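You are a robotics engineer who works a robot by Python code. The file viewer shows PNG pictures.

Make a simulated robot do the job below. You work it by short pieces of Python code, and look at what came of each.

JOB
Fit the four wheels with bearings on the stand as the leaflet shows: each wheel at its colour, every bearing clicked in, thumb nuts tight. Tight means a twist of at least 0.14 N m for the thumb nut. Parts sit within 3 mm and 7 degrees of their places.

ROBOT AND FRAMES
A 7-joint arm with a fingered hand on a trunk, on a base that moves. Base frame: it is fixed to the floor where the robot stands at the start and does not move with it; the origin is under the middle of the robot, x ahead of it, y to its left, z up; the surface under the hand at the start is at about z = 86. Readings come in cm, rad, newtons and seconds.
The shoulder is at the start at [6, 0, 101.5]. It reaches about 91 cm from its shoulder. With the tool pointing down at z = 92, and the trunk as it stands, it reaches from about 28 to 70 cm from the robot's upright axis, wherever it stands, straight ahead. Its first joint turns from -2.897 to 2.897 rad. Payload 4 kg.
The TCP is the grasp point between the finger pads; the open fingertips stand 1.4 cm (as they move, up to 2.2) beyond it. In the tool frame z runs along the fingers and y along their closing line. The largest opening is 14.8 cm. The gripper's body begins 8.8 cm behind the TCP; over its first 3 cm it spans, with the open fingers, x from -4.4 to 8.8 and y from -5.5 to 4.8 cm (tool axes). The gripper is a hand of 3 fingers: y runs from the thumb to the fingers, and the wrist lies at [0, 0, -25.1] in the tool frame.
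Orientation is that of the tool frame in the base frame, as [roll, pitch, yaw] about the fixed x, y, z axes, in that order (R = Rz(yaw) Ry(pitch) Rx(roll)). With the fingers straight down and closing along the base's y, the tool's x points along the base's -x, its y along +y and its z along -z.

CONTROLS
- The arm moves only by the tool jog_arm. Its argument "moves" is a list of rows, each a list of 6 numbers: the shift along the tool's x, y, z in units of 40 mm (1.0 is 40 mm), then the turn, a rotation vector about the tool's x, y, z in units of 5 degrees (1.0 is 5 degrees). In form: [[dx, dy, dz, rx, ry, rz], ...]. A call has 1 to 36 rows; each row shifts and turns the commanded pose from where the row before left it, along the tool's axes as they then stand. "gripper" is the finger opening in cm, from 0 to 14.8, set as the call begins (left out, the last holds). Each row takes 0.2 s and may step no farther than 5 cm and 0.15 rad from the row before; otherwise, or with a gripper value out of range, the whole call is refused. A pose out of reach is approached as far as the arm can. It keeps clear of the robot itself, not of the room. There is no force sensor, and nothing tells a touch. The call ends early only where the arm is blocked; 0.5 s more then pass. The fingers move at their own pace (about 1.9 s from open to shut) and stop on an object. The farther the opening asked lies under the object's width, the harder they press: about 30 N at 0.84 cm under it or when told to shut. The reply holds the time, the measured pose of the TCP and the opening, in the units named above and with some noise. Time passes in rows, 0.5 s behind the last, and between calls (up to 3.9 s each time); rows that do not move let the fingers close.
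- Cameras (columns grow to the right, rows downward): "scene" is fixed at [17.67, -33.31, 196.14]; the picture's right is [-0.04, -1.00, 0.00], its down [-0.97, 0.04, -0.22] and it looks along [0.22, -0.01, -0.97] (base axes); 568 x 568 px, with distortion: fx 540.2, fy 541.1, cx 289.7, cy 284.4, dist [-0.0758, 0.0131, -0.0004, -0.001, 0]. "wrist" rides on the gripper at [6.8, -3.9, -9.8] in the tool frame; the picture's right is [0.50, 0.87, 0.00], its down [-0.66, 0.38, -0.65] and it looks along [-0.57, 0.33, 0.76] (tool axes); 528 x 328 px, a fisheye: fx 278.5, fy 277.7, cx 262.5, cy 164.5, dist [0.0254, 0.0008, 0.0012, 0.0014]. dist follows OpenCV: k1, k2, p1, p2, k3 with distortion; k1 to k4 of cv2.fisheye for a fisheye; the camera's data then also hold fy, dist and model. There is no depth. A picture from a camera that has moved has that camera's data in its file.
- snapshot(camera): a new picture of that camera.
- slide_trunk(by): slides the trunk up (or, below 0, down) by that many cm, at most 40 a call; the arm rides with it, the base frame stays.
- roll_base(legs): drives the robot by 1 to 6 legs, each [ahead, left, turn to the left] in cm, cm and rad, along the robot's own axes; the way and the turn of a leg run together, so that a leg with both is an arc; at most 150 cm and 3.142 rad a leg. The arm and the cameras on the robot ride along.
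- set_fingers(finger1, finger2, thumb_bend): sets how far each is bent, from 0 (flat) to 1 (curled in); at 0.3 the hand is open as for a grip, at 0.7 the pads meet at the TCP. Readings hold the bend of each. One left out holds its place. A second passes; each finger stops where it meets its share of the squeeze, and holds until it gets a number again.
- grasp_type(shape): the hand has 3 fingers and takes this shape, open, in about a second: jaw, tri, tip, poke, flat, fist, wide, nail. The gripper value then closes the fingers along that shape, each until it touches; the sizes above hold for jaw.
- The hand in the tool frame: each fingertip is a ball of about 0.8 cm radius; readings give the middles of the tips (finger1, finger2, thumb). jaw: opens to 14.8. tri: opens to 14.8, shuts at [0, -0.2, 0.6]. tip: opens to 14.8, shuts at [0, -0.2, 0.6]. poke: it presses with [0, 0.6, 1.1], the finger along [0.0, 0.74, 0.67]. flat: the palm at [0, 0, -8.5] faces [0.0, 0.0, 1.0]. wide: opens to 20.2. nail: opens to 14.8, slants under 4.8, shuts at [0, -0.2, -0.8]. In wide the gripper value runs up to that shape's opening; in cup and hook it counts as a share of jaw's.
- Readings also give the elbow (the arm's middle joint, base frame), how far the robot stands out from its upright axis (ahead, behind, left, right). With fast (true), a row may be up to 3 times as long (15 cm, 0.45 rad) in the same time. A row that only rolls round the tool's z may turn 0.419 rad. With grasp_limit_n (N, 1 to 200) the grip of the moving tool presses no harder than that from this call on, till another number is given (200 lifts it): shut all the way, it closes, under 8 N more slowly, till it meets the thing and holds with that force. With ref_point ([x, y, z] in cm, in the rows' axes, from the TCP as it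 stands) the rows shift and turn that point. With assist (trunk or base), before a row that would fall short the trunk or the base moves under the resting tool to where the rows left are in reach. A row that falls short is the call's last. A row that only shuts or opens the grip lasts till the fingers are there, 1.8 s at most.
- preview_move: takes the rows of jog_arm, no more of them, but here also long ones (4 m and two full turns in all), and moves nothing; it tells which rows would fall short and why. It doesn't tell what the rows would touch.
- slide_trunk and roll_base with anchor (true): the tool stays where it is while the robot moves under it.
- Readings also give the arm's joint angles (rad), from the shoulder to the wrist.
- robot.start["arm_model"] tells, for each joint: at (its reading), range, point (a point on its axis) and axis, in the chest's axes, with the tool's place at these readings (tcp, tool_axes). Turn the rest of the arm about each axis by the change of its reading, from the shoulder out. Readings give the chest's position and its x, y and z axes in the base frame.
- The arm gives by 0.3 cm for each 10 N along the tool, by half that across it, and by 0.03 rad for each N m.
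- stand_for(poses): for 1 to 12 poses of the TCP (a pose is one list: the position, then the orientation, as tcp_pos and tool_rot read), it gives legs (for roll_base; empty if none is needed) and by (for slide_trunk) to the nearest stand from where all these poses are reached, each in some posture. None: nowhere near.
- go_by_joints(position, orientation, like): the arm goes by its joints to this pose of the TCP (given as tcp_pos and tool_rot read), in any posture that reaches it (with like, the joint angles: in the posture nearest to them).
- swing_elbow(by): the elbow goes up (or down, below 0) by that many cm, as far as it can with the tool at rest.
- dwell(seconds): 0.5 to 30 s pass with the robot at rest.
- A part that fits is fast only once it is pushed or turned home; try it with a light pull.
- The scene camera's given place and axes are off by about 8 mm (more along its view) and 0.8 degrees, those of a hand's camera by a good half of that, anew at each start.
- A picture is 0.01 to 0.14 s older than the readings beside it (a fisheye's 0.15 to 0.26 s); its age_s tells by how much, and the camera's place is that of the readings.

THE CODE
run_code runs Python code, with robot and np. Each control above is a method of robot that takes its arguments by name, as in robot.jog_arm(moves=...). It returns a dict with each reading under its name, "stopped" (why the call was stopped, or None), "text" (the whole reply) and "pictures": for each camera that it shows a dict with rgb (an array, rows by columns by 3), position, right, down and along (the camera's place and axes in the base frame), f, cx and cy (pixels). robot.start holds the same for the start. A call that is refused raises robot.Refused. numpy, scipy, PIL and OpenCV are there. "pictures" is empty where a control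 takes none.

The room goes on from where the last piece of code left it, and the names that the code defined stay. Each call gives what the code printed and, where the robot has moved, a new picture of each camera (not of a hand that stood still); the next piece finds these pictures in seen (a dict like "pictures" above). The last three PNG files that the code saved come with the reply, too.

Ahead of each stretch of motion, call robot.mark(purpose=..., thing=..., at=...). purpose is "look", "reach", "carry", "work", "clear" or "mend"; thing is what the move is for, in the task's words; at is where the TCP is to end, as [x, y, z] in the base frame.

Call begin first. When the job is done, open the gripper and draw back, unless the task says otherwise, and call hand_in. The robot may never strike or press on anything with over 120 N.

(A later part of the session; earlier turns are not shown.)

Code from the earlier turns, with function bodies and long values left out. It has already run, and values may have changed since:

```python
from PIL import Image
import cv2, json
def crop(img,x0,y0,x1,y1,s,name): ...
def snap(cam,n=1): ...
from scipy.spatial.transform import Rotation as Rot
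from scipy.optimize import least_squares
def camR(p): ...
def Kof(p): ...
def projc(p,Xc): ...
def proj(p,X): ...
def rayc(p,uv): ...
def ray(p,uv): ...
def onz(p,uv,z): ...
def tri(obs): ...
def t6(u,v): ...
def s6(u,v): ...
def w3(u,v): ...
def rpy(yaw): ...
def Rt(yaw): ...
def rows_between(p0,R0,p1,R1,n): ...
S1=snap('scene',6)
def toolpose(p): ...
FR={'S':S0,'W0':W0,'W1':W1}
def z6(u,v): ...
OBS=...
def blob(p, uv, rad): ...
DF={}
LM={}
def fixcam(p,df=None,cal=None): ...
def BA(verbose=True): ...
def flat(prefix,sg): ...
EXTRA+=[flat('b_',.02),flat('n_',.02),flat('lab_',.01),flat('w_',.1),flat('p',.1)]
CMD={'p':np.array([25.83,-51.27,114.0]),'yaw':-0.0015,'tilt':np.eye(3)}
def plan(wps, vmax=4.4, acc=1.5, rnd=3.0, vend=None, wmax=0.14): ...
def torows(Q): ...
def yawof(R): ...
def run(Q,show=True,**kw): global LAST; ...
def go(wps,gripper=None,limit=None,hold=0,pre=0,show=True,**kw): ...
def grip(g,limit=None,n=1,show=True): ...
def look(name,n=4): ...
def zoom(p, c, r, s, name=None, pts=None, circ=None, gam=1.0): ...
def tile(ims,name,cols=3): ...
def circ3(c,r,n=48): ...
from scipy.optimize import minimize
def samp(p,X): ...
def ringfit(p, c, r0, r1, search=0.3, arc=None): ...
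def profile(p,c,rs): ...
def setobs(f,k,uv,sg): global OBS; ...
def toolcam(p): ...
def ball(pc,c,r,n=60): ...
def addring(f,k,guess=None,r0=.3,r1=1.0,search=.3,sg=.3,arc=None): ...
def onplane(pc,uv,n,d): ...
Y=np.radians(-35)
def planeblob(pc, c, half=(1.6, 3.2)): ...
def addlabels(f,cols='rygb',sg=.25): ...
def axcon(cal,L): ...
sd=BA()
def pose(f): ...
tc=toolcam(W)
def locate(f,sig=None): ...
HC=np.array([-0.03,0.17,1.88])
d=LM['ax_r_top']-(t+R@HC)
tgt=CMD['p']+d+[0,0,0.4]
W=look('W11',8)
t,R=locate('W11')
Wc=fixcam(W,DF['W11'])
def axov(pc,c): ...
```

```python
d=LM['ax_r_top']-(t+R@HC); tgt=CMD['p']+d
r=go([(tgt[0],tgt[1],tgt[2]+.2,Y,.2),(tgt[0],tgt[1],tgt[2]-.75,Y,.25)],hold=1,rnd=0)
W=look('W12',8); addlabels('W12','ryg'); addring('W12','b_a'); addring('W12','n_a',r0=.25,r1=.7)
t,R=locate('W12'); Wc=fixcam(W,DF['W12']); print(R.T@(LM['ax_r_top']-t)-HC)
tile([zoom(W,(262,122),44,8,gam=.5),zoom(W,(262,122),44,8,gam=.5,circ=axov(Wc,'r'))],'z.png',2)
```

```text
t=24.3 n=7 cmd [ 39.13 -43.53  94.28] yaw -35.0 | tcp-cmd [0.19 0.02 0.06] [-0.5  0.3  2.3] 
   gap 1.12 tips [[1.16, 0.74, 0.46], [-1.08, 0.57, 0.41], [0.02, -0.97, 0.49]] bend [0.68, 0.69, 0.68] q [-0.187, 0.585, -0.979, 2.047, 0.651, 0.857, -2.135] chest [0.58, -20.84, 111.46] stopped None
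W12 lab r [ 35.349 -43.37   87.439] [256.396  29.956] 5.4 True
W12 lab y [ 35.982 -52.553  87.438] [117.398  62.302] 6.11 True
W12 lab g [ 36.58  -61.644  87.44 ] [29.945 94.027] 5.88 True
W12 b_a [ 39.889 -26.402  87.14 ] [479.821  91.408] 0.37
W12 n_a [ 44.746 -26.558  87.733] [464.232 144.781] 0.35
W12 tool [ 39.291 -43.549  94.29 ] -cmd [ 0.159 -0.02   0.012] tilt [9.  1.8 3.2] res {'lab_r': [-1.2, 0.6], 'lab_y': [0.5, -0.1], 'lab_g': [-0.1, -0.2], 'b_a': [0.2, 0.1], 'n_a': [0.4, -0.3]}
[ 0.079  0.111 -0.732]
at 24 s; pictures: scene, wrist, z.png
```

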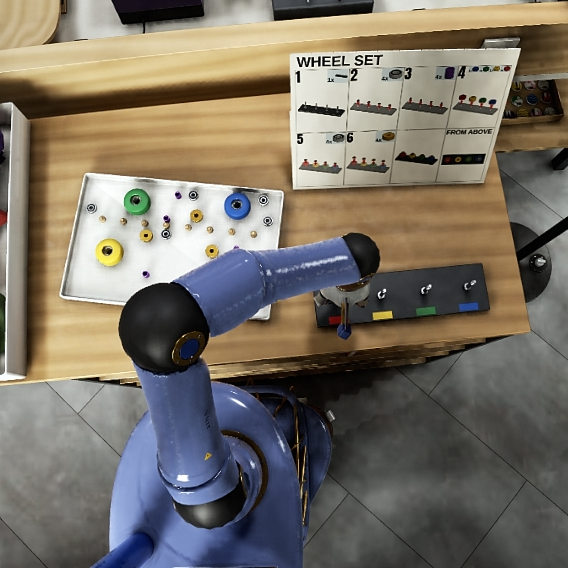

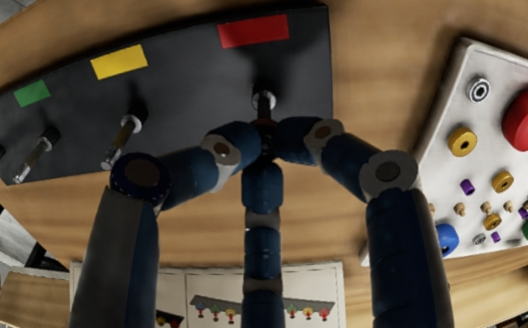

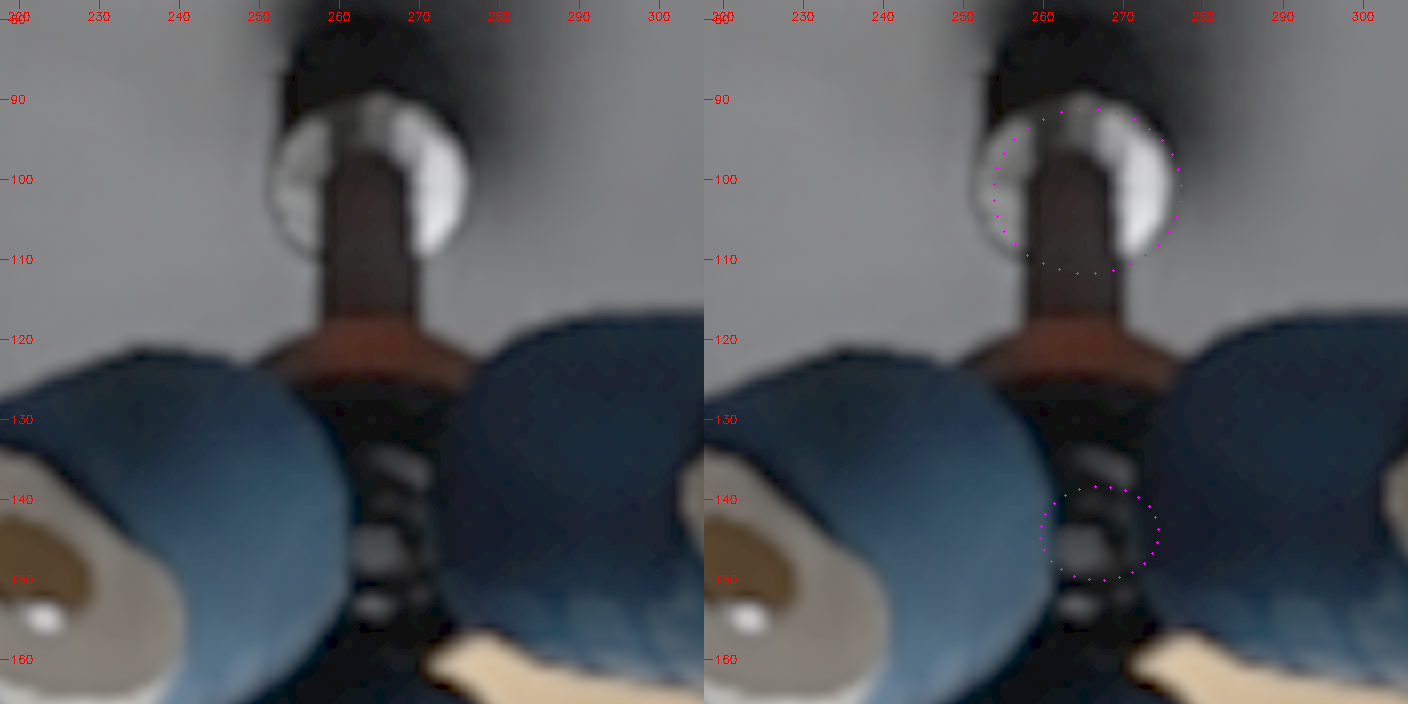

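```python
OBS[:]=[o for o in OBS if not(o[0]=='W12')]
robot.mark(purpose='clear',thing='bearing',at=[39.3,-43.4,96.5])
r=grip(3.6,n=3)
W=look('W13',6); Wc=fixcam(W)
zoom(W,(262,122),44,8,'z.png',gam=.6)
sd=BA(False)
for k in LM:
    if k[0] in 'bsnwtp' and k[:2]!='st': print(k,LM[k])
```

```text
t=25.6 n=3 cmd [ 39.13 -43.53  94.28] yaw -35.0 | tcp-cmd [0.2  0.02 0.06] [-0.5  0.3  2.3] 
   gap 3.5 tips [[2.2, 1.33, 0.6], [-2.24, 1.3, 0.6], [-0.01, -2.54, 0.65]] bend [0.6, 0.6, 0.61] q [-0.187, 0.585, -0.979, 2.047, 0.653, 0.857, -2.135] chest [0.59, -20.84, 111.46] stopped None
b_a [ 39.946 -26.409  87.165]
b_b [40.824 -9.754 87.154]
b_c [48.405 -8.074 87.154]
b_d [55.103 -7.829 87.158]
b_e [ 57.281 -29.543  87.155]
b_f [ 62.002 -28.741  87.16 ]
b_g [ 63.742 -13.628  87.157]
b_h [61.715  8.575 87.155]
n_a [ 44.78  -26.544  87.759]
n_b [ 50.798 -17.718  87.767]
n_c [ 58.769 -14.397  87.77 ]
n_d [54.693 -3.749 87.771]
p1 [ 54.424 -26.523  86.966]
p2 [ 55.1   -21.892  86.974]
p3 [ 55.725 -17.242  86.978]
p4 [ 56.43  -12.597  86.969]
p8 [59.017  6.033 86.989]
s_a [ 51.064 -22.944  87.286]
s_b [46.324 -3.908 87.321]
s_c [58.432 -7.979 87.247]
s_d [ 63.7   -10.347  87.255]
tr1 [ 63.662 -32.942  87.306]
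tr2 [69.46   9.988 87.767]
tr3 [42.33  13.992 87.384]
w_b [ 60.454 -23.22   89.001]
w_g [62.255 -1.696 89.004]
w_r [ 42.382 -19.439  89.036]
w_y [51.289  3.932 89.041]
b_c2 [ 44.718 -12.131  87.163]
at 26 s; pictures: scene, wrist, z.png
```

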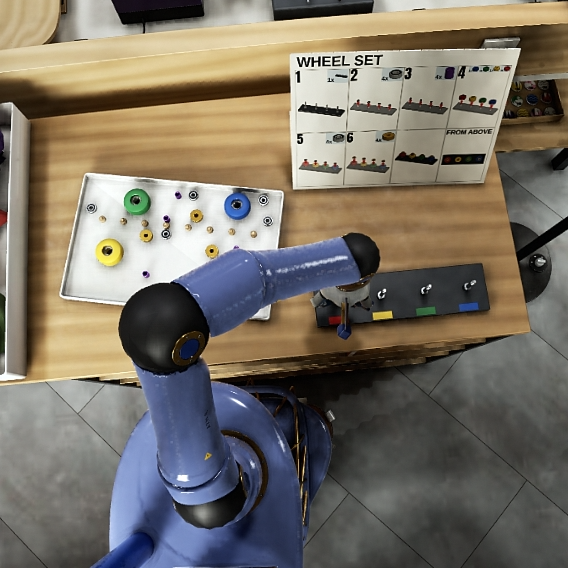

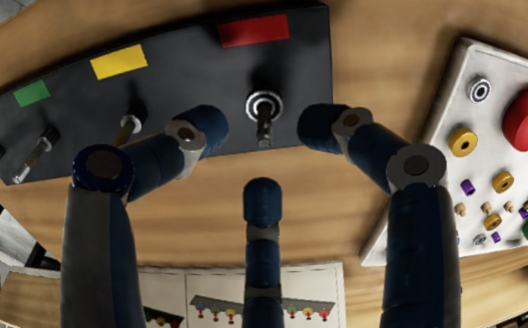

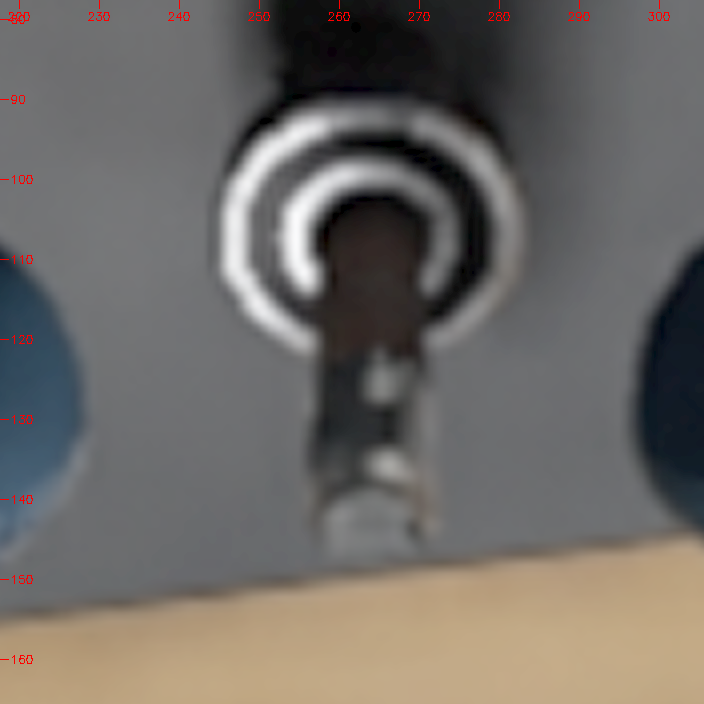

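```python
FLOOR=86.45
t1,t2,t3=LM['tr1'][:2],LM['tr2'][:2],LM['tr3'][:2]; t4=t1+t3-t2
Sc=fixcam(S1)
TR=np.array([onz(Sc,t6(*q),87.5)[0,:2] for q in ((1398,190),(217,84),(62,815),(1314,957))]); print(TR,t4)
ux=(TR[0]-TR[3]+TR[1]-TR[2]);ux/=np.linalg.norm(ux);uy=np.array([-ux[1],ux[0]]);cen=TR.mean(0); hx=np.abs((TR-cen)@ux).mean();hy=np.abs((TR-cen)@uy).mean(); print(cen,ux,hx,hy)
def rect(hx,hy,z):
    P=[cen+a*hx*ux+b*hy*uy for a,b in((1,1),(1,-1),(-1,-1),(-1,1),(1,1))]
    return np.array([np.r_[P[i]+(P[i+1]-P[i])*t,z] for i in range(4) for t in np.linspace(0,1,60)])
def over(f,name,curves,s=3):
    im=cv2.resize(FR[f]['rgb'],None,fx=s,fy=s,interpolation=cv2.INTER_CUBIC); pc=fixcam(FR[f],DF.get(f))
    for C,col in curves:
        for q in proj(pc,C): cv2.circle(im,(int((q[0]+.5)*s),int((q[1]+.5)*s)),1,col,-1)
    Image.fromarray(im).save(name)
cv=[(rect(hx,hy,87.5),(255,0,255)),(rect(hx-.2,hy-.2,FLOOR),(0,200,0))]
for k in LM:
    if k[:2]=='w_': cv+=[(circ3(np.r_[LM[k][:2],89.45],1.13),(0,255,255)),(circ3(np.r_[LM[k][:2],89.0],2.7),(0,255,255)),(circ3(np.r_[LM[k][:2],86.9],2.7),(0,255,255))]
    if k[:2]=='s_': cv+=[(circ3(np.r_[LM[k][:2],88.05],.6,16),(0,255,0)),(circ3(np.r_[LM[k][:2],FLOOR],.6,16),(0,255,0))]
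    if k[0]=='p': cv+=[(circ3(np.r_[LM[k][:2],87.0],.7,16),(255,0,0)),(circ3(np.r_[LM[k][:2],87.8],.3,8),(255,0,0))]
over('W4','z.png',cv); over('W13','z2.png',cv)
```

```text
[[ 63.633 -33.024]
 [ 69.481  10.039]
 [ 42.301  13.942]
 [ 35.965 -29.335]] [ 36.531 -28.938]
[52.845 -9.594] [ 0.991 -0.137] 13.842670894752612 21.798919298378426
at 26 s; pictures: z.png, z2.png
```

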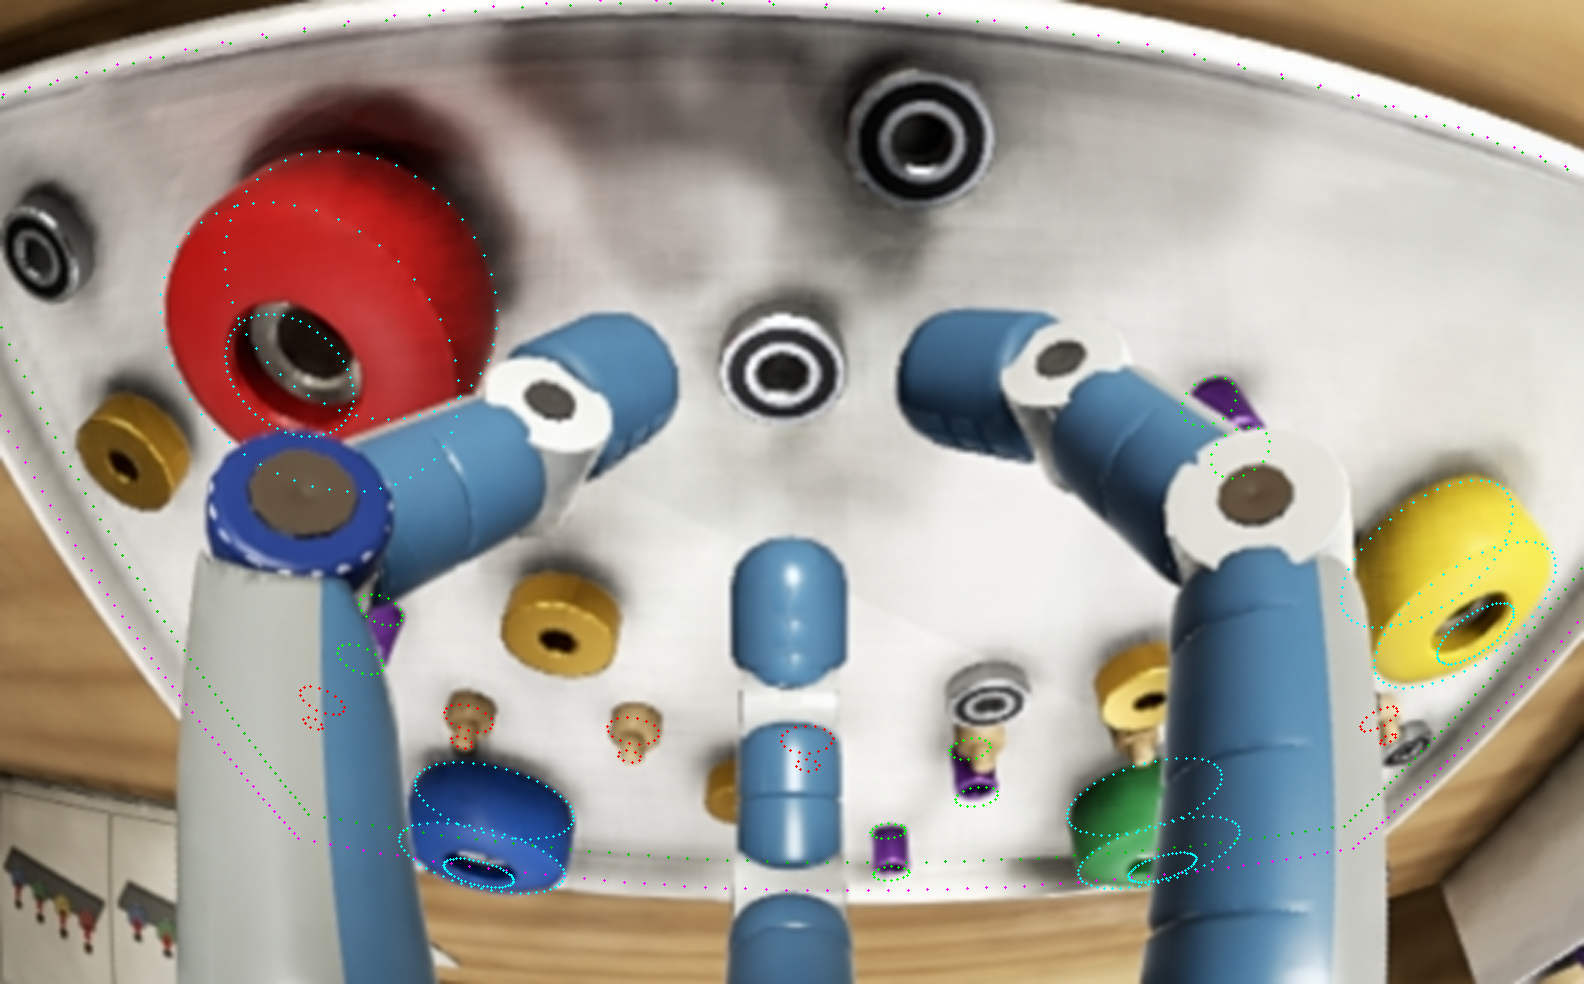

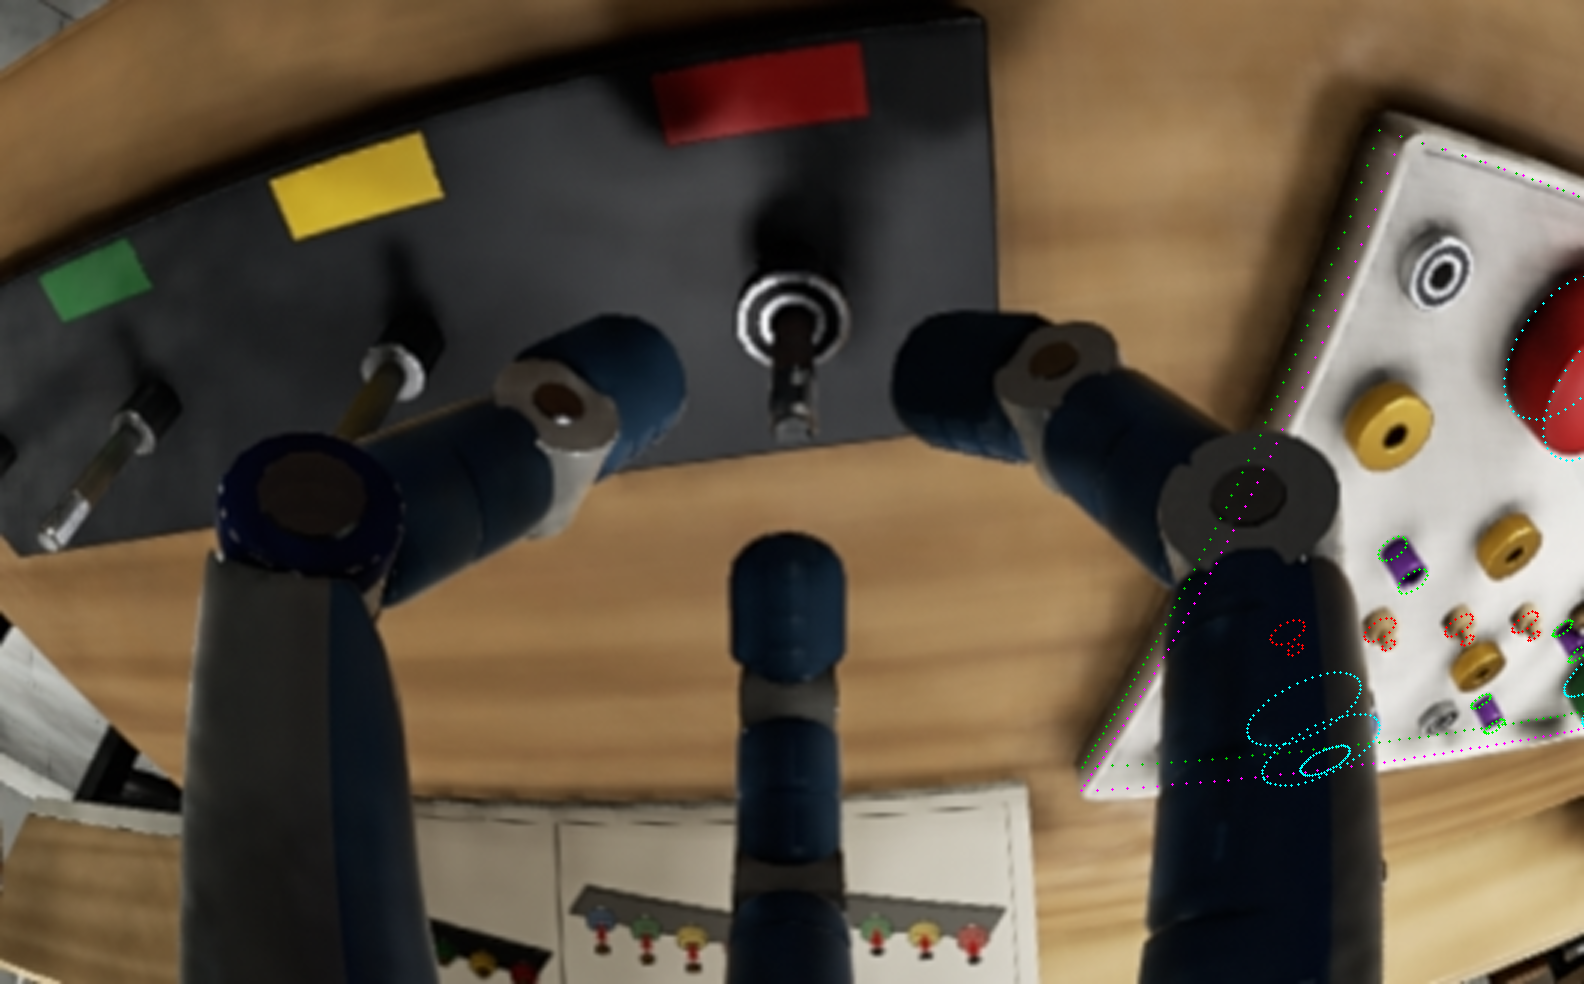

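```python
pv=(LM['p8']-LM['p1'])/7
for i in (5,6,7): LM.setdefault(f'p{i}',LM['p1']+pv*(i-1))
INTRAY=[k for k in LM if (k[:2] in('b_','s_','n_','w_')) and k not in('b_c','b_c2')]
GEO={'b':(1.1,87.15),'s':(.6,88.0),'n':(1.4,87.75),'w':(2.7,89.4)}
def fingers(c,z,yaw,g):
    r0=g/2+.8; rd=r0+.97-(g-3.1)*.138; rp=5.2+(g-3.1)*.1
    prof=[(r0+(rd-r0)*t,z-.6+3*t,.85+.15*min(1,3*t)) for t in np.linspace(0,1,7)]+[(rd+(rp-rd)*t,z+2.4+2.5*t,1.05) for t in (.33,.66,1)]
    out=[]
    for a in np.radians([-90,30,150])+yaw:
        out+=[(c[0]+r*np.cos(a),c[1]+r*np.sin(a),zz,R) for r,zz,R in prof]
    return np.array(out)
def clearance(k,yaw,g,z,c=None,skip=()):
    F=fingers(LM[k] if c is None else c,z,yaw,g); best=(9,'')
    ob=[(o,LM[o],*GEO[o[0]]) for o in INTRAY if o!=k and o not in skip]
    for i in range(1,9): ob+=[(f'p{i}',LM[f'p{i}'],.7,87.1),(f'p{i}',LM[f'p{i}'],.32,87.9)]
    for o,p,rc,zt in ob:
        d=(np.hypot(np.maximum(np.hypot(F[:,0]-p[0],F[:,1]-p[1])-rc,0),np.maximum(F[:,2]-zt,0))-F[:,3]).min(); best=min(best,(d,o))
    q=F[:,:2]-cen; e=np.minimum(hx-.25-abs(q@ux),hy-.25-abs(q@uy))
    d=(np.hypot(np.maximum(e,0),np.maximum(F[:,2]-87.8,0))-F[:,3]).min()
    return min(best,(d,'wall'))
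def scan(k,g,z,skip=()):
    L=[(y,*clearance(k,np.radians(y),g,z,skip=skip)) for y in range(-100,20,10)]
    print(k,g,' '.join(f'{y}:{d:.2f}{o}' for y,d,o in L))
for k in INTRAY:
    if k[0]=='b': scan(k,3.4,87.8)
```

```text
b_a 3.4 -100:-0.49wall -90:-0.48wall -80:-0.40wall -70:-0.25wall -60:-0.01wall -50:0.05n_a -40:-0.17n_a -30:-0.34wall -20:-0.45wall -10:-0.49wall 0:-0.47wall 10:-0.45wall
b_b 3.4 -100:-0.92wall -90:-0.92wall -80:-0.92wall -70:-0.92wall -60:-0.92wall -50:-0.92wall -40:-0.63wall -30:-0.85wall -20:-0.92wall -10:-0.92wall 0:-0.92wall 10:-0.92wall
b_d 3.4 -100:0.49p5 -90:0.14n_d -80:-0.26n_d -70:-0.62n_d -60:-0.84n_d -50:-0.86n_d -40:-0.79s_c -30:-0.83s_c -20:-0.74p5 -10:-0.51p5 0:-0.18p5 10:0.15p5
b_e 3.4 -100:-0.88wall -90:-0.62wall -80:-0.35wall -70:-0.01wall -60:-0.22wall -50:-0.50wall -40:-0.78wall -30:-0.92wall -20:-0.92wall -10:-0.92wall 0:-0.92wall 10:-0.92wall
b_f 3.4 -100:-0.44wall -90:-0.66wall -80:-0.92wall -70:-0.92wall -60:-0.92wall -50:-1.00w_b -40:-1.00w_b -30:-0.92wall -20:-0.92wall -10:-0.92wall 0:-0.92wall 10:-0.81wall
b_g 3.4 -100:-0.15wall -90:-0.34wall -80:-0.65wall -70:-0.92wall -60:-0.92wall -50:-0.92wall -40:-0.92wall -30:-0.92wall -20:-0.92wall -10:-0.92wall 0:-0.77wall 10:-0.46wall
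b_h 3.4 -100:-0.84wall -90:-0.92wall -80:-0.92wall -70:-0.92wall -60:-0.92wall -50:-0.92wall -40:-0.92wall -30:-0.68wall -20:-0.40wall -10:-0.07wall 0:-0.27wall 10:-0.56wall
at 26 s; pictures: none, as the robot has not moved
```

```python
def best(k,z,gs,yr=(-100,20),mo=0.35,skip=()):
    out=[]
    def f(v,g):
        c=LM[k][:2]+v[1:3]; F=fingers(c,z,v[0],g); own=(np.hypot(F[::10,0]-LM[k][0],F[::10,1]-LM[k][1])-.8-GEO[k[0]][0]).min()
        return min(clearance(k,v[0],g,z,c,skip)[0],own)-5*max(0,np.hypot(*v[1:3])-mo)-0.1*np.hypot(*v[1:3]),own
    for g in gs:
        y0=max(np.radians(np.arange(*yr,10)),key=lambda y:clearance(k,y,g,z,None,skip)[0]-0*y)
        cands=sorted(((f(np.array([y,a,b]),g)[0],y,a,b) for y in np.radians(np.arange(*yr,10)) for a in(-.25,0,.25) for b in(-.25,0,.25)),reverse=True)[0]
        x0=np.array(cands[1:]); s=minimize(lambda v:-f(v,g)[0],x0,method='Nelder-Mead',options={'initial_simplex':[x0,x0+[.1,0,0],x0+[0,.1,0],x0+[0,0,.1]],'xatol':.005,'fatol':.002})
        cl=clearance(k,s.x[0],g,z,LM[k][:2]+s.x[1:3],skip); print(k,f'g={g} yaw {np.degrees(s.x[0]):.0f} off {s.x[1:3].round(2)} own {f(s.x,g)[1]:.2f} other {cl[0]:.2f} {cl[1]}')
for k in INTRAY:
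    if k[0]=='b': best(k,87.8,(2.8,3.2))
```

```text
b_a g=2.8 yaw -53 off [-0.  0.] own 0.30 other 0.32 n_a
b_a g=3.2 yaw -61 off [ 0.29 -0.2 ] own 0.33 other 0.32 wall
b_b g=2.8 yaw -38 off [ 0.34 -0.08] own 0.12 other -0.12 wall
b_b g=3.2 yaw -38 off [ 0.34 -0.06] own 0.33 other -0.20 wall
b_d g=2.8 yaw -93 off [-0.  0.] own 0.30 other 0.34 n_d
b_d g=3.2 yaw -98 off [ 0. -0.] own 0.50 other 0.50 p5
b_e g=2.8 yaw -68 off [0.01 0.08] own 0.26 other 0.26 wall
b_e g=3.2 yaw -68 off [-0.02  0.25] own 0.34 other 0.34 w_b
b_f g=2.8 yaw -98 off [-0.35  0.04] own 0.14 other 0.06 wall
b_f g=3.2 yaw -98 off [-0.34  0.09] own 0.31 other -0.03 wall
b_g g=2.8 yaw -98 off [-0.18  0.02] own 0.21 other 0.21 wall
b_g g=3.2 yaw -98 off [-0.21  0.22] own 0.22 other 0.18 n_c
b_h g=2.8 yaw -8 off [-0.02 -0.11] own 0.24 other 0.25 wall
b_h g=3.2 yaw -8 off [-0.04 -0.33] own 0.35 other 0.36 wall
at 26 s; pictures: none, as the robot has not moved
```

```python
def planeblob(pc,c,half=(1.6,3.2)):
    xs=np.arange(-half[0],half[0],.02);ys=np.arange(-half[1],half[1],.02);G=np.stack(np.meshgrid(xs,ys,indexing='ij'),-1).reshape(-1,2)
    X=np.c_[G+c[:2],np.full(len(G),c[2])]; uv=proj(pc,X); h,w=pc['rgb'].shape[:2]
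    v=samp(pc,X); core=(abs(G[:,0])<.3)&(abs(G[:,1])<1); ch=v-v.mean(1,keepdims=True); col=np.median(ch[core],0); u=col/np.linalg.norm(col)
    s=ch@u/(v.mean(1)+25); ang=ch@u/(np.linalg.norm(ch,axis=1)+1e-6)
    m=((s>.55*np.median(s[core]))&(ang>.93)&(G[:,0]>-1.15-G[:,1]*.064)).reshape(len(xs),len(ys)).astype(np.uint8); n,lab=cv2.connectedComponents(m); m=(lab==lab[len(xs)//2,len(ys)//2]).ravel()
    edge=(uv[m].min(0)<0.5).any() or uv[m,0].max()>w-1.5 or uv[m,1].max()>h-1.5
    P=np.r_[X[m,:2].mean(0),c[2]]; return P,proj(pc,P)[0],m.sum()*.0004,edge
for f in ('W10','W11','W13'):
    pc=fixcam(FR[f],DF.get(f))
    for c in 'ryg':
        P,uv,a,e=planeblob(pc,LM['lab_'+c]); print(f,c,P-LM['lab_'+c],round(a,2),e)
NF=[20]
def newlook(n=6):
    NF[0]+=1; f=f'W{NF[0]}'; look(f,n); return f
def hoverpick(k,show=True):
    # where the part lies relative to the hand
    f=newlook(); pc=fixcam(FR[f])
    r0,r1={'b':(.3,1.),'n':(.25,.75),'s':(.25,.55),'w':(.5,1.6)}[k[0]]
    X,uv,c=ringfit(pc,LM[k],r0,r1,.42); t,R=pose(f); d=X-t
    print(f,k,'seen at',X,'fit',round(c,2),'tool',t,'-cmd',t-CMD['p'],'part-tool',d)
    if show: zoom(FR[f],(262,125),100,3.5,'z.png',circ=[proj(pc,circ3(X,GEO[k[0]][0])),proj(pc,rect(hx-.25,hy-.25,87.8)),proj(pc,rect(hx-.25,hy-.25,FLOOR))])
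    return d
OFF=np.array([.13,0,0])
robot.mark(purpose='reach',thing='bearing',at=[39.95,-26.4,87.9])
Y=np.radians(-55); b=LM['b_a']-OFF
r=go([(39.13,-43.53,96.4,CMD['yaw']),(b[0],b[1],94,Y),(b[0],b[1],89.9,Y,1.5)],gripper=3.0,hold=2,vmax=3.5,acc=1.2,rnd=[.7,2.5])
d=hoverpick('b_a')
```

```text
W10 r [-0.044  0.1    0.   ] 6.18 True
W10 y [-0.009 -0.011  0.   ] 7.09 False
W10 g [ 0.009 -0.002  0.   ] 6.43 False
W11 r [-0.002  0.015  0.   ] 6.04 False
W11 y [-0.012 -0.025  0.   ] 7.02 False
W11 g [-0.006  0.003  0.   ] 6.48 False
W13 r [-0.077  0.031  0.   ] 5.91 False
W13 y [-0.075 -0.082  0.   ] 7.03 False
W13 g [-0.059 -0.094  0.   ] 6.65 False
t=28.1 n=12 cmd [ 39.82 -26.41  89.9 ] yaw -55.0 | tcp-cmd [ 0.09 -0.02 -0.08] [-0.1 -3.3  3.3] 
   gap 2.93 tips [[1.95, 1.14, 0.62], [-2.02, 1.17, 0.61], [0.02, -2.31, 0.57]] bend [0.62, 0.62, 0.62] q [-0.693, 0.595, -1.004, 2.285, 0.836, 0.691, -1.543] chest [0.58, -20.85, 111.45] stopped None
W21 b_a seen at [ 39.863 -26.45   87.165] fit 0.7 tool [ 39.972 -26.434  89.782] -cmd [ 0.157 -0.026 -0.118] part-tool [-0.109 -0.016 -2.617]
at 28 s; pictures: scene, wrist, z.png
```

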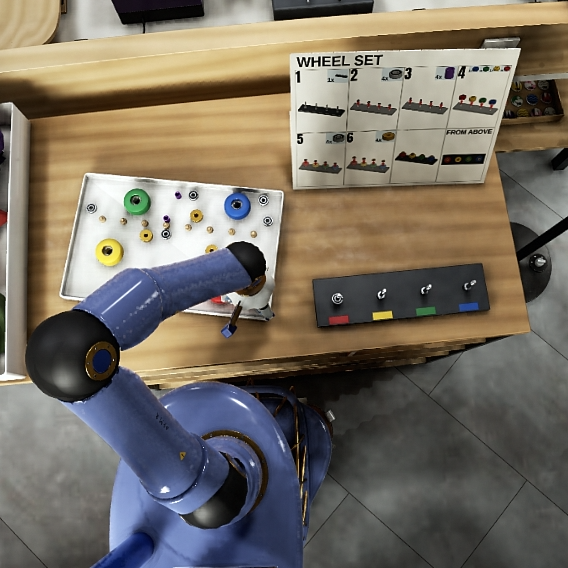

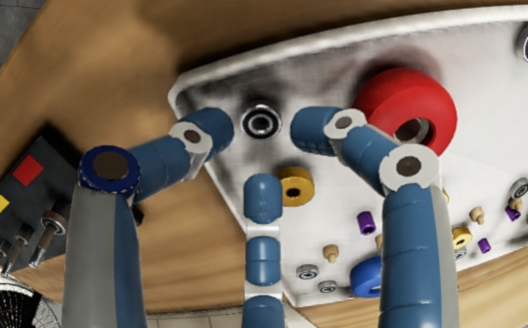

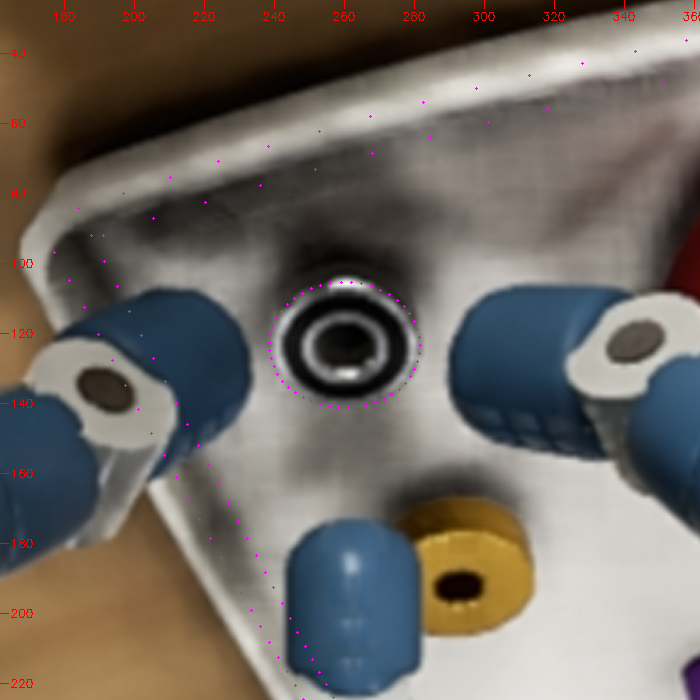

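```python
p=CMD['p']+[-.06,0,0]
r=go([(p[0],p[1],87.8,Y,.5)],hold=1)
d=hoverpick('b_a',False)
if np.hypot(*d[:2])<.3:
    r=grip(0,limit=8,n=5)
    f=newlook(); zoom(FR[f],(262,140),44,8,'z.png',gam=.7)
```

```text
t=29.4 n=6 cmd [ 39.76 -26.41  87.8 ] yaw -55.0 | tcp-cmd [0.07 0.06 0.24] [-0.7 -2.5  3.3] 
   gap 2.96 tips [[1.95, 1.14, 0.62], [-2.02, 1.17, 0.61], [0.02, -2.31, 0.57]] bend [0.62, 0.62, 0.62] q [-0.642, 0.627, -0.932, 2.293, 0.899, 0.644, -1.59] chest [0.57, -20.83, 111.46] stopped None
W22 b_a seen at [ 39.899 -26.319  87.165] fit 0.64 tool [ 39.899 -26.232  87.983] -cmd [0.144 0.177 0.183] part-tool [-0.    -0.088 -0.819]
t=30.9 n=5 cmd [ 39.76 -26.41  87.8 ] yaw -55.0 | tcp-cmd [ 0.1  -0.01  0.16] [-0.9  1.3  3.3] 
   gap 1.62 tips [[1.31, 0.72, 0.49], [-1.23, 0.64, 0.61], [-0.06, -1.83, 0.56]] bend [0.67, 0.67, 0.65] q [-0.641, 0.627, -0.934, 2.295, 0.895, 0.646, -1.588] chest [0.55, -20.85, 111.44] stopped None
at 31 s; pictures: scene, wrist, z.png
```

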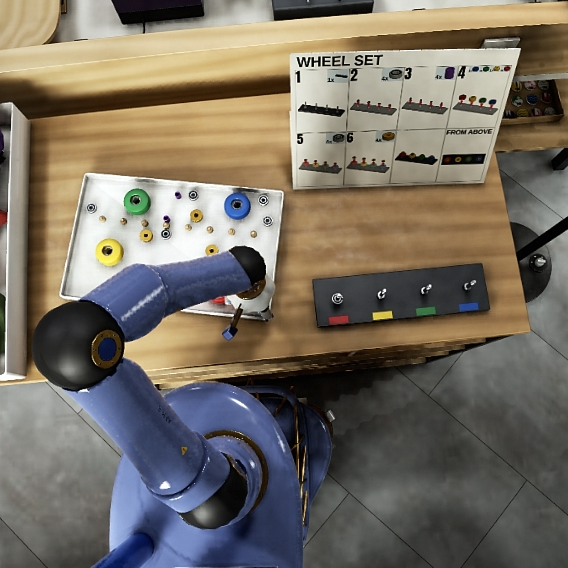

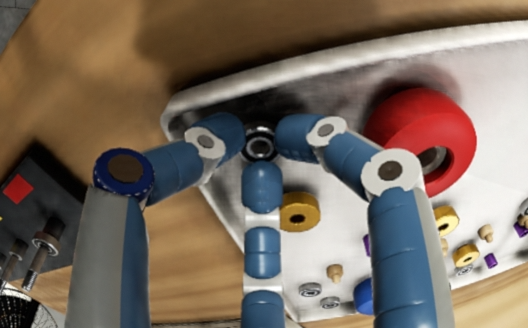

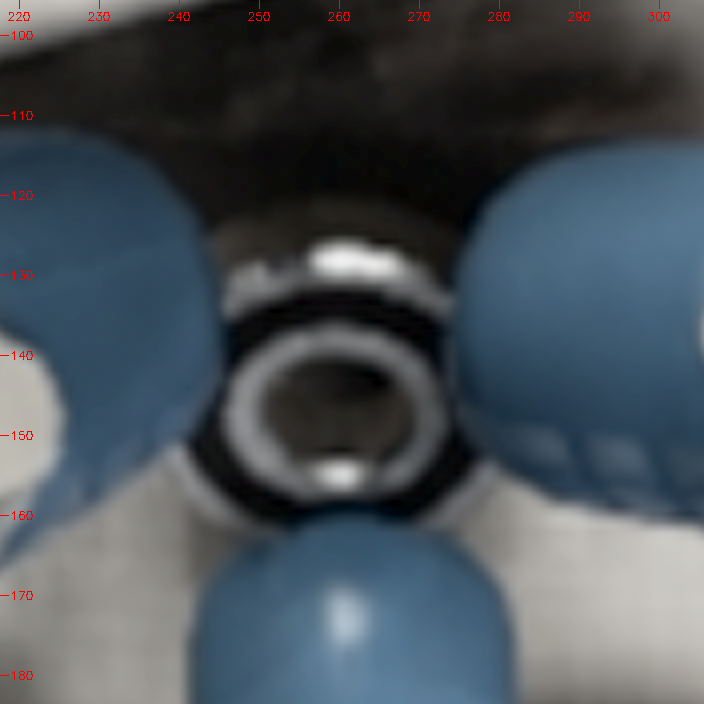

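```python
robot.mark(purpose='carry',thing='bearing',at=[40,-52.3,94.3])
r=go([(p[0],p[1],91,Y,.8)],hold=1)
f=newlook(8); tc=toolcam(FR[f])
def heldov(tc,c): 
    c=np.array(c); return [proj(tc,circ3(c,1.1)),proj(tc,circ3(c+[0,0,.65],1.1)),proj(tc,circ3(c,.44,24)),proj(tc,circ3(c+[0,0,.65],.44,24))]
zoom(FR[f],(262,140),36,10,'z.png',gam=.7);
```

```text
t=32.4 n=6 cmd [ 39.76 -26.41  91.  ] yaw -55.0 | tcp-cmd [ 0.03 -0.07 -0.07] [-0.7 -2.5  5.3] 
   gap 1.37 tips [[1.09, 0.66, 0.51], [-0.82, 0.45, 0.45], [0.01, -1.3, 0.54]] bend [0.68, 0.7, 0.66] q [-0.735, 0.572, -1.051, 2.286, 0.803, 0.714, -1.518] chest [0.59, -20.86, 111.46] stopped None
at 32 s; pictures: scene, wrist, z.png
```

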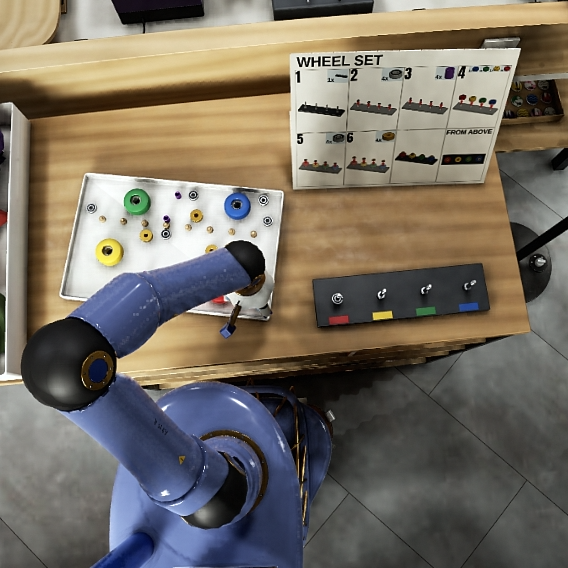

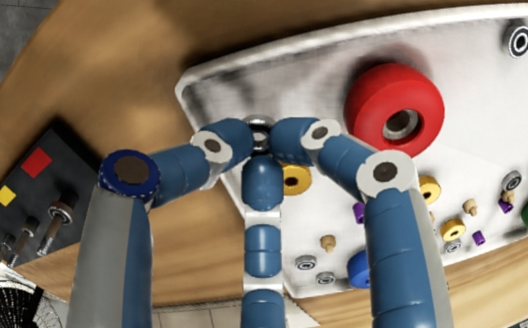

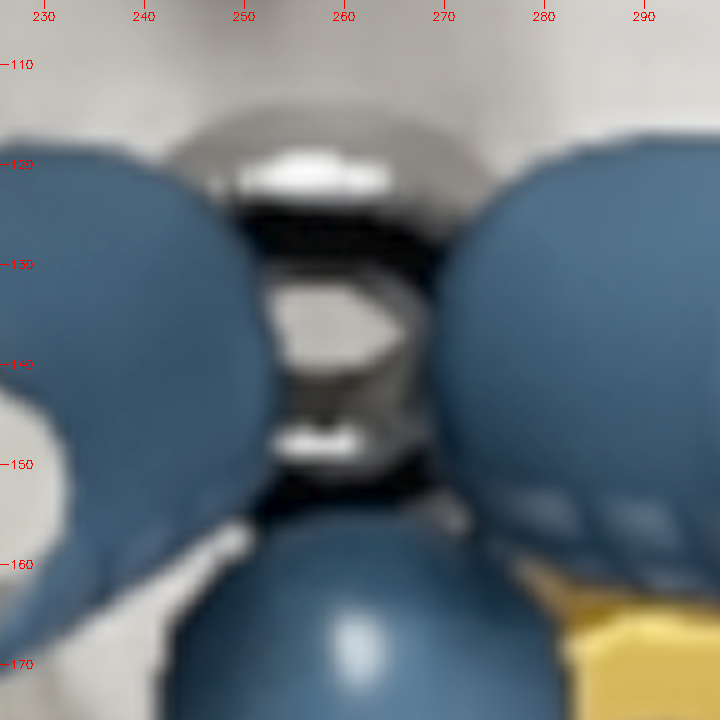

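```python
for nm in ('top','sh'): LM['ax_b_'+nm]=2*LM['ax_g_'+nm]-LM['ax_y_'+nm]
def held(uv,z): return onplane(toolcam(W),uv,np.array([0,0,1.]),z)
print(held((264.2,140.2),1.5))
HC=held((258,136.4),1.55)+[0,0,.38]; print(HC)
OFFS=np.array([.15,.12,0])
def tostand(c,yaw,HC,gap=.5,zc=97.3,vmax=4.0):
    tgt=LM[f'ax_{c}_top']-Rt(yaw)@HC+[0,0,gap]-OFFS; p=CMD['p']; zc=max(zc,tgt[2]+1.5)
    dv=tgt[:2]-p[:2]; L=np.linalg.norm(dv); m=p[:2]+dv/L*min(5,L*.3)
    return go([(m[0],m[1],zc,CMD['yaw']+(yaw-CMD['yaw'])*.15),(tgt[0],tgt[1],zc,yaw),(*tgt,yaw,.8)],hold=2,vmax=vmax,acc=1.2,rnd=[2.5,1.0])
def standlook(c,HC,labs='rygb',ring=None,show=True):
    f=newlook(8); pc=fixcam(FR[f])
    for l in labs:
        uv=proj(pc,LM['lab_'+l])[0]
        if not(5<uv[0]<523 and 3<uv[1]<320): continue
        try: P,uv,a,e=planeblob(pc,LM['lab_'+l])
        except Exception: continue
        if not e and abs(a-{'r':6.05,'y':7.03,'g':6.5,'b':6.3}[l])<.55 and np.linalg.norm(P-LM['lab_'+l])<.45: setobs(f,'lab_'+l,uv,.35)
        else: print('skip',l,round(a,2),e)
    if any(o[0]==f for o in OBS): t,R=locate(f)
    else: t,R=pose(f)
    pc=fixcam(FR[f],DF.get(f)); d=LM[f'ax_{c}_top']-(t+R@HC); print('axle-part (base)',d)
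    if show:
        cv=axov(pc,c)+([proj(pc,circ3(np.r_[LM[f'ax_{c}_sh'][:2],z],r_)) for z,r_ in ring] if ring else [])
        zoom(FR[f],(262,112),44,8,'z.png',gam=.55,circ=cv)
    return f,d
Y=np.radians(-55)
r=tostand('y',Y,HC)
f,d=standlook('y',HC)
```

```text
[-0.032  0.187  1.5  ]
[-0.015 -0.167  1.93 ]
t=35.1 n=13 cmd [ 39.98 -52.27  95.6 ] yaw -55.0 | tcp-cmd [ 0.14 -0.04  0.08] [ 0.1 -1.9  7.3] 
   gap 1.37 tips [[1.09, 0.66, 0.51], [-0.82, 0.45, 0.45], [0.01, -1.3, 0.54]] bend [0.68, 0.7, 0.66] q [0.038, 0.728, -0.988, 1.792, 0.71, 1.023, -1.925] chest [0.59, -20.85, 111.44] stopped None
W25 tool [ 40.199 -52.159  95.627] -cmd [0.22  0.114 0.024] tilt [-0.  -0.8  4.3] res {'lab_y': [0.0, 0.1], 'lab_g': [0.1, -0.1], 'lab_b': [-0.2, 0.0]}
axle-part (base) [-0.072  0.006 -0.524]
at 35 s; pictures: scene, wrist, z.png
```

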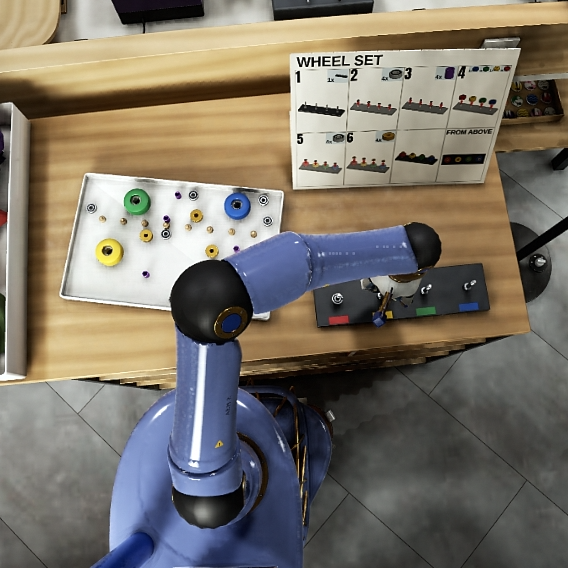

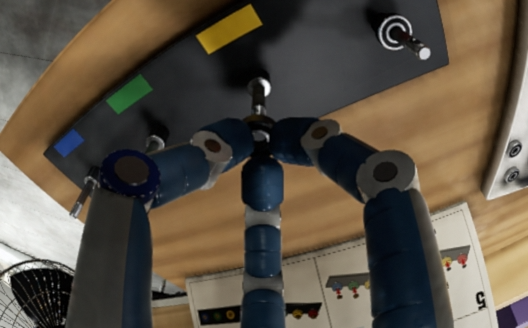

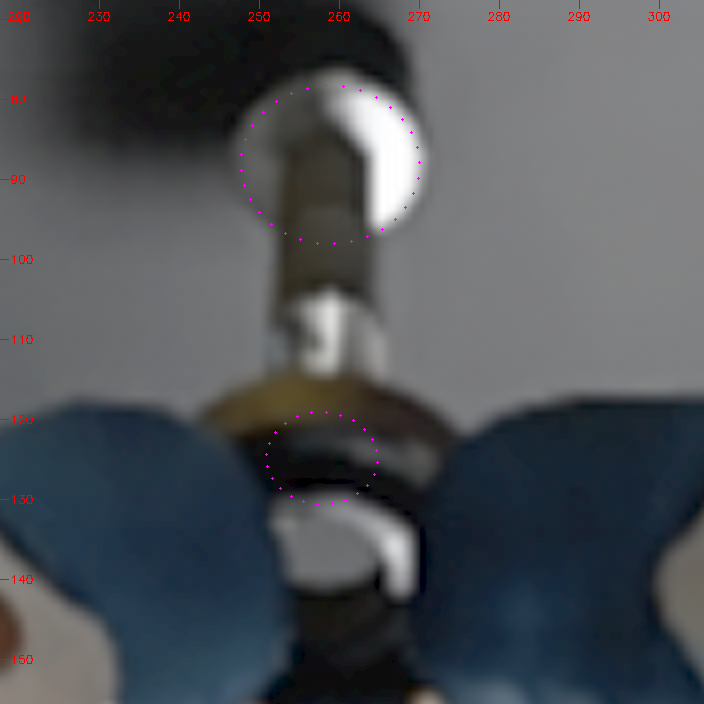

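```python
def insert(d,depth,v=.25):
    tgt=CMD['p']+d; Y=CMD['yaw']
    return go([(tgt[0],tgt[1],tgt[2]+.2,Y,.25),(tgt[0],tgt[1],tgt[2]-depth,Y,v)],hold=1,rnd=0)
r=insert(d,.75)
f,d2=standlook('y',HC)
```

```text
t=36.8 n=7 cmd [ 39.91 -52.27  94.33] yaw -55.0 | tcp-cmd [0.08 0.07 0.05] [-0.7 -2.5  5.3] 
   gap 1.37 tips [[1.09, 0.66, 0.51], [-0.82, 0.45, 0.45], [0.01, -1.3, 0.54]] bend [0.68, 0.7, 0.66] q [0.054, 0.744, -0.965, 1.806, 0.728, 0.991, -1.939] chest [0.59, -20.85, 111.44] stopped None
W26 tool [ 40.084 -52.149  94.374] -cmd [0.177 0.118 0.046] tilt [ 1.1 -2.1  3.5] res {'lab_y': [0.0, 0.1], 'lab_g': [0.2, -0.1], 'lab_b': [-0.1, 0.1]}
axle-part (base) [ 0.041 -0.006  0.729]
at 37 s; pictures: scene, wrist, z.png
```

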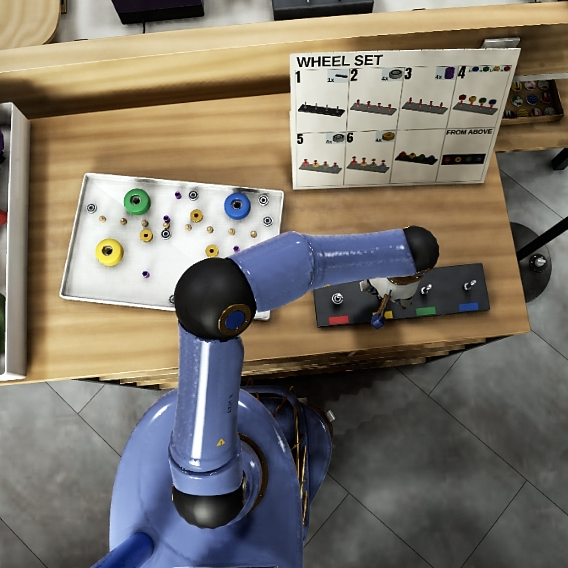

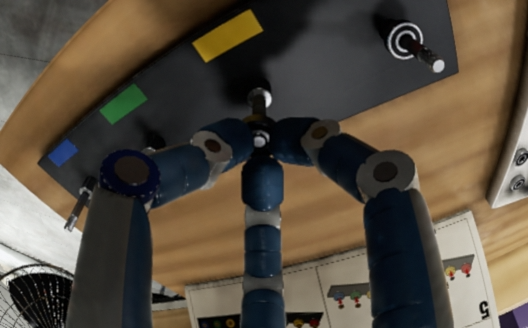

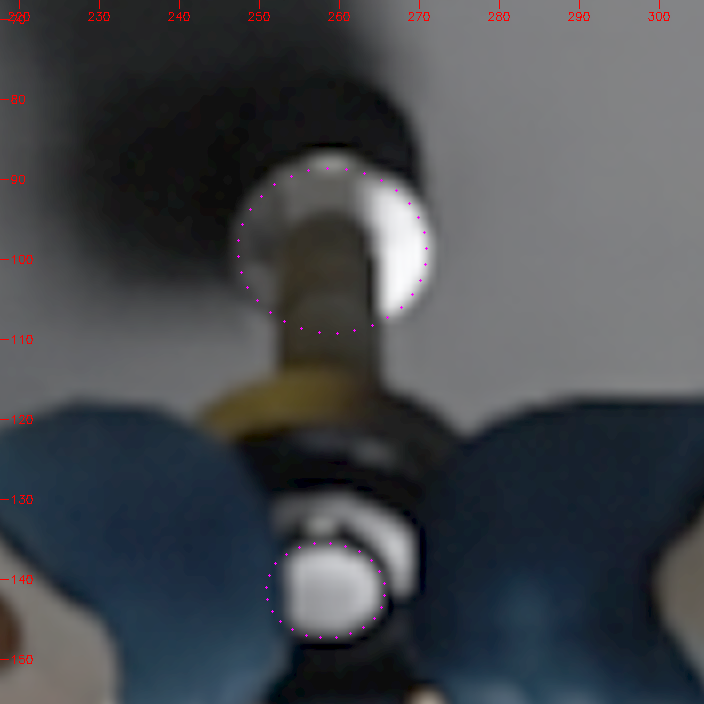

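```python
def topick(k,yaw,g,off=(0,0),z=89.9,zc=96.4,thing='bearing',zend=87.9):
    b=LM[k]+np.r_[off,0]-OFF; robot.mark(purpose='reach',thing=thing,at=[float(b[0]),float(b[1]),zend]); p=CMD['p']
    zc=max(zc,p[2]+.5); dv=b[:2]-p[:2]; L=np.linalg.norm(dv); m=p[:2]+dv/L*max(L*.6,min(L*.9,(abs(p[1]+43.3)+6)*L/abs(dv[1])))
    return go([(p[0],p[1],zc,CMD['yaw']),(m[0],m[1],zc,CMD['yaw']+(yaw-CMD['yaw'])*.8),(b[0],b[1],z+2.5,yaw),(b[0],b[1],z,yaw,1.2)],gripper=g,hold=2,vmax=4.0,acc=1.2,rnd=[.7,4,1.5])
INTRAY.remove('b_a')
robot.mark(purpose='clear',thing='bearing',at=[40,-52.2,96.4])
r=grip(3.1,n=2); f=newlook(4); zoom(FR[f],(262,122),44,5,'z0.png',gam=.6)
Y=np.radians(-68)
r=topick('b_e',Y,None,(0,.2))
d=hoverpick('b_e')
```

```text
t=38.0 n=2 cmd [ 39.91 -52.27  94.33] yaw -55.0 | tcp-cmd [0.08 0.07 0.04] [-0.7 -2.5  5.3] 
   gap 2.96 tips [[2.05, 1.25, 0.59], [-2.13, 1.15, 0.65], [-0.01, -2.32, 0.64]] bend [0.62, 0.62, 0.62] q [0.054, 0.744, -0.965, 1.806, 0.728, 0.991, -1.939] chest [0.59, -20.85, 111.44] stopped None
t=40.9 n=14 cmd [ 57.15 -29.34  89.9 ] yaw -68.0 | tcp-cmd [ 0.08 -0.09  0.16] [ 0.2 -0.5  3.2] 
   gap 2.95 tips [[2.05, 1.25, 0.59], [-2.13, 1.15, 0.65], [-0.01, -2.32, 0.64]] bend [0.62, 0.62, 0.62] q [-0.431, 0.962, -0.935, 1.581, 0.862, 1.056, -1.138] chest [0.6, -20.84, 111.44] stopped None
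W28 b_e seen at [ 57.294 -29.694  87.155] fit 0.96 tool [ 57.382 -29.391  90.051] -cmd [ 0.232 -0.047  0.151] part-tool [-0.088 -0.303 -2.896]
at 41 s; pictures: scene, wrist, z0.png, z.png
```

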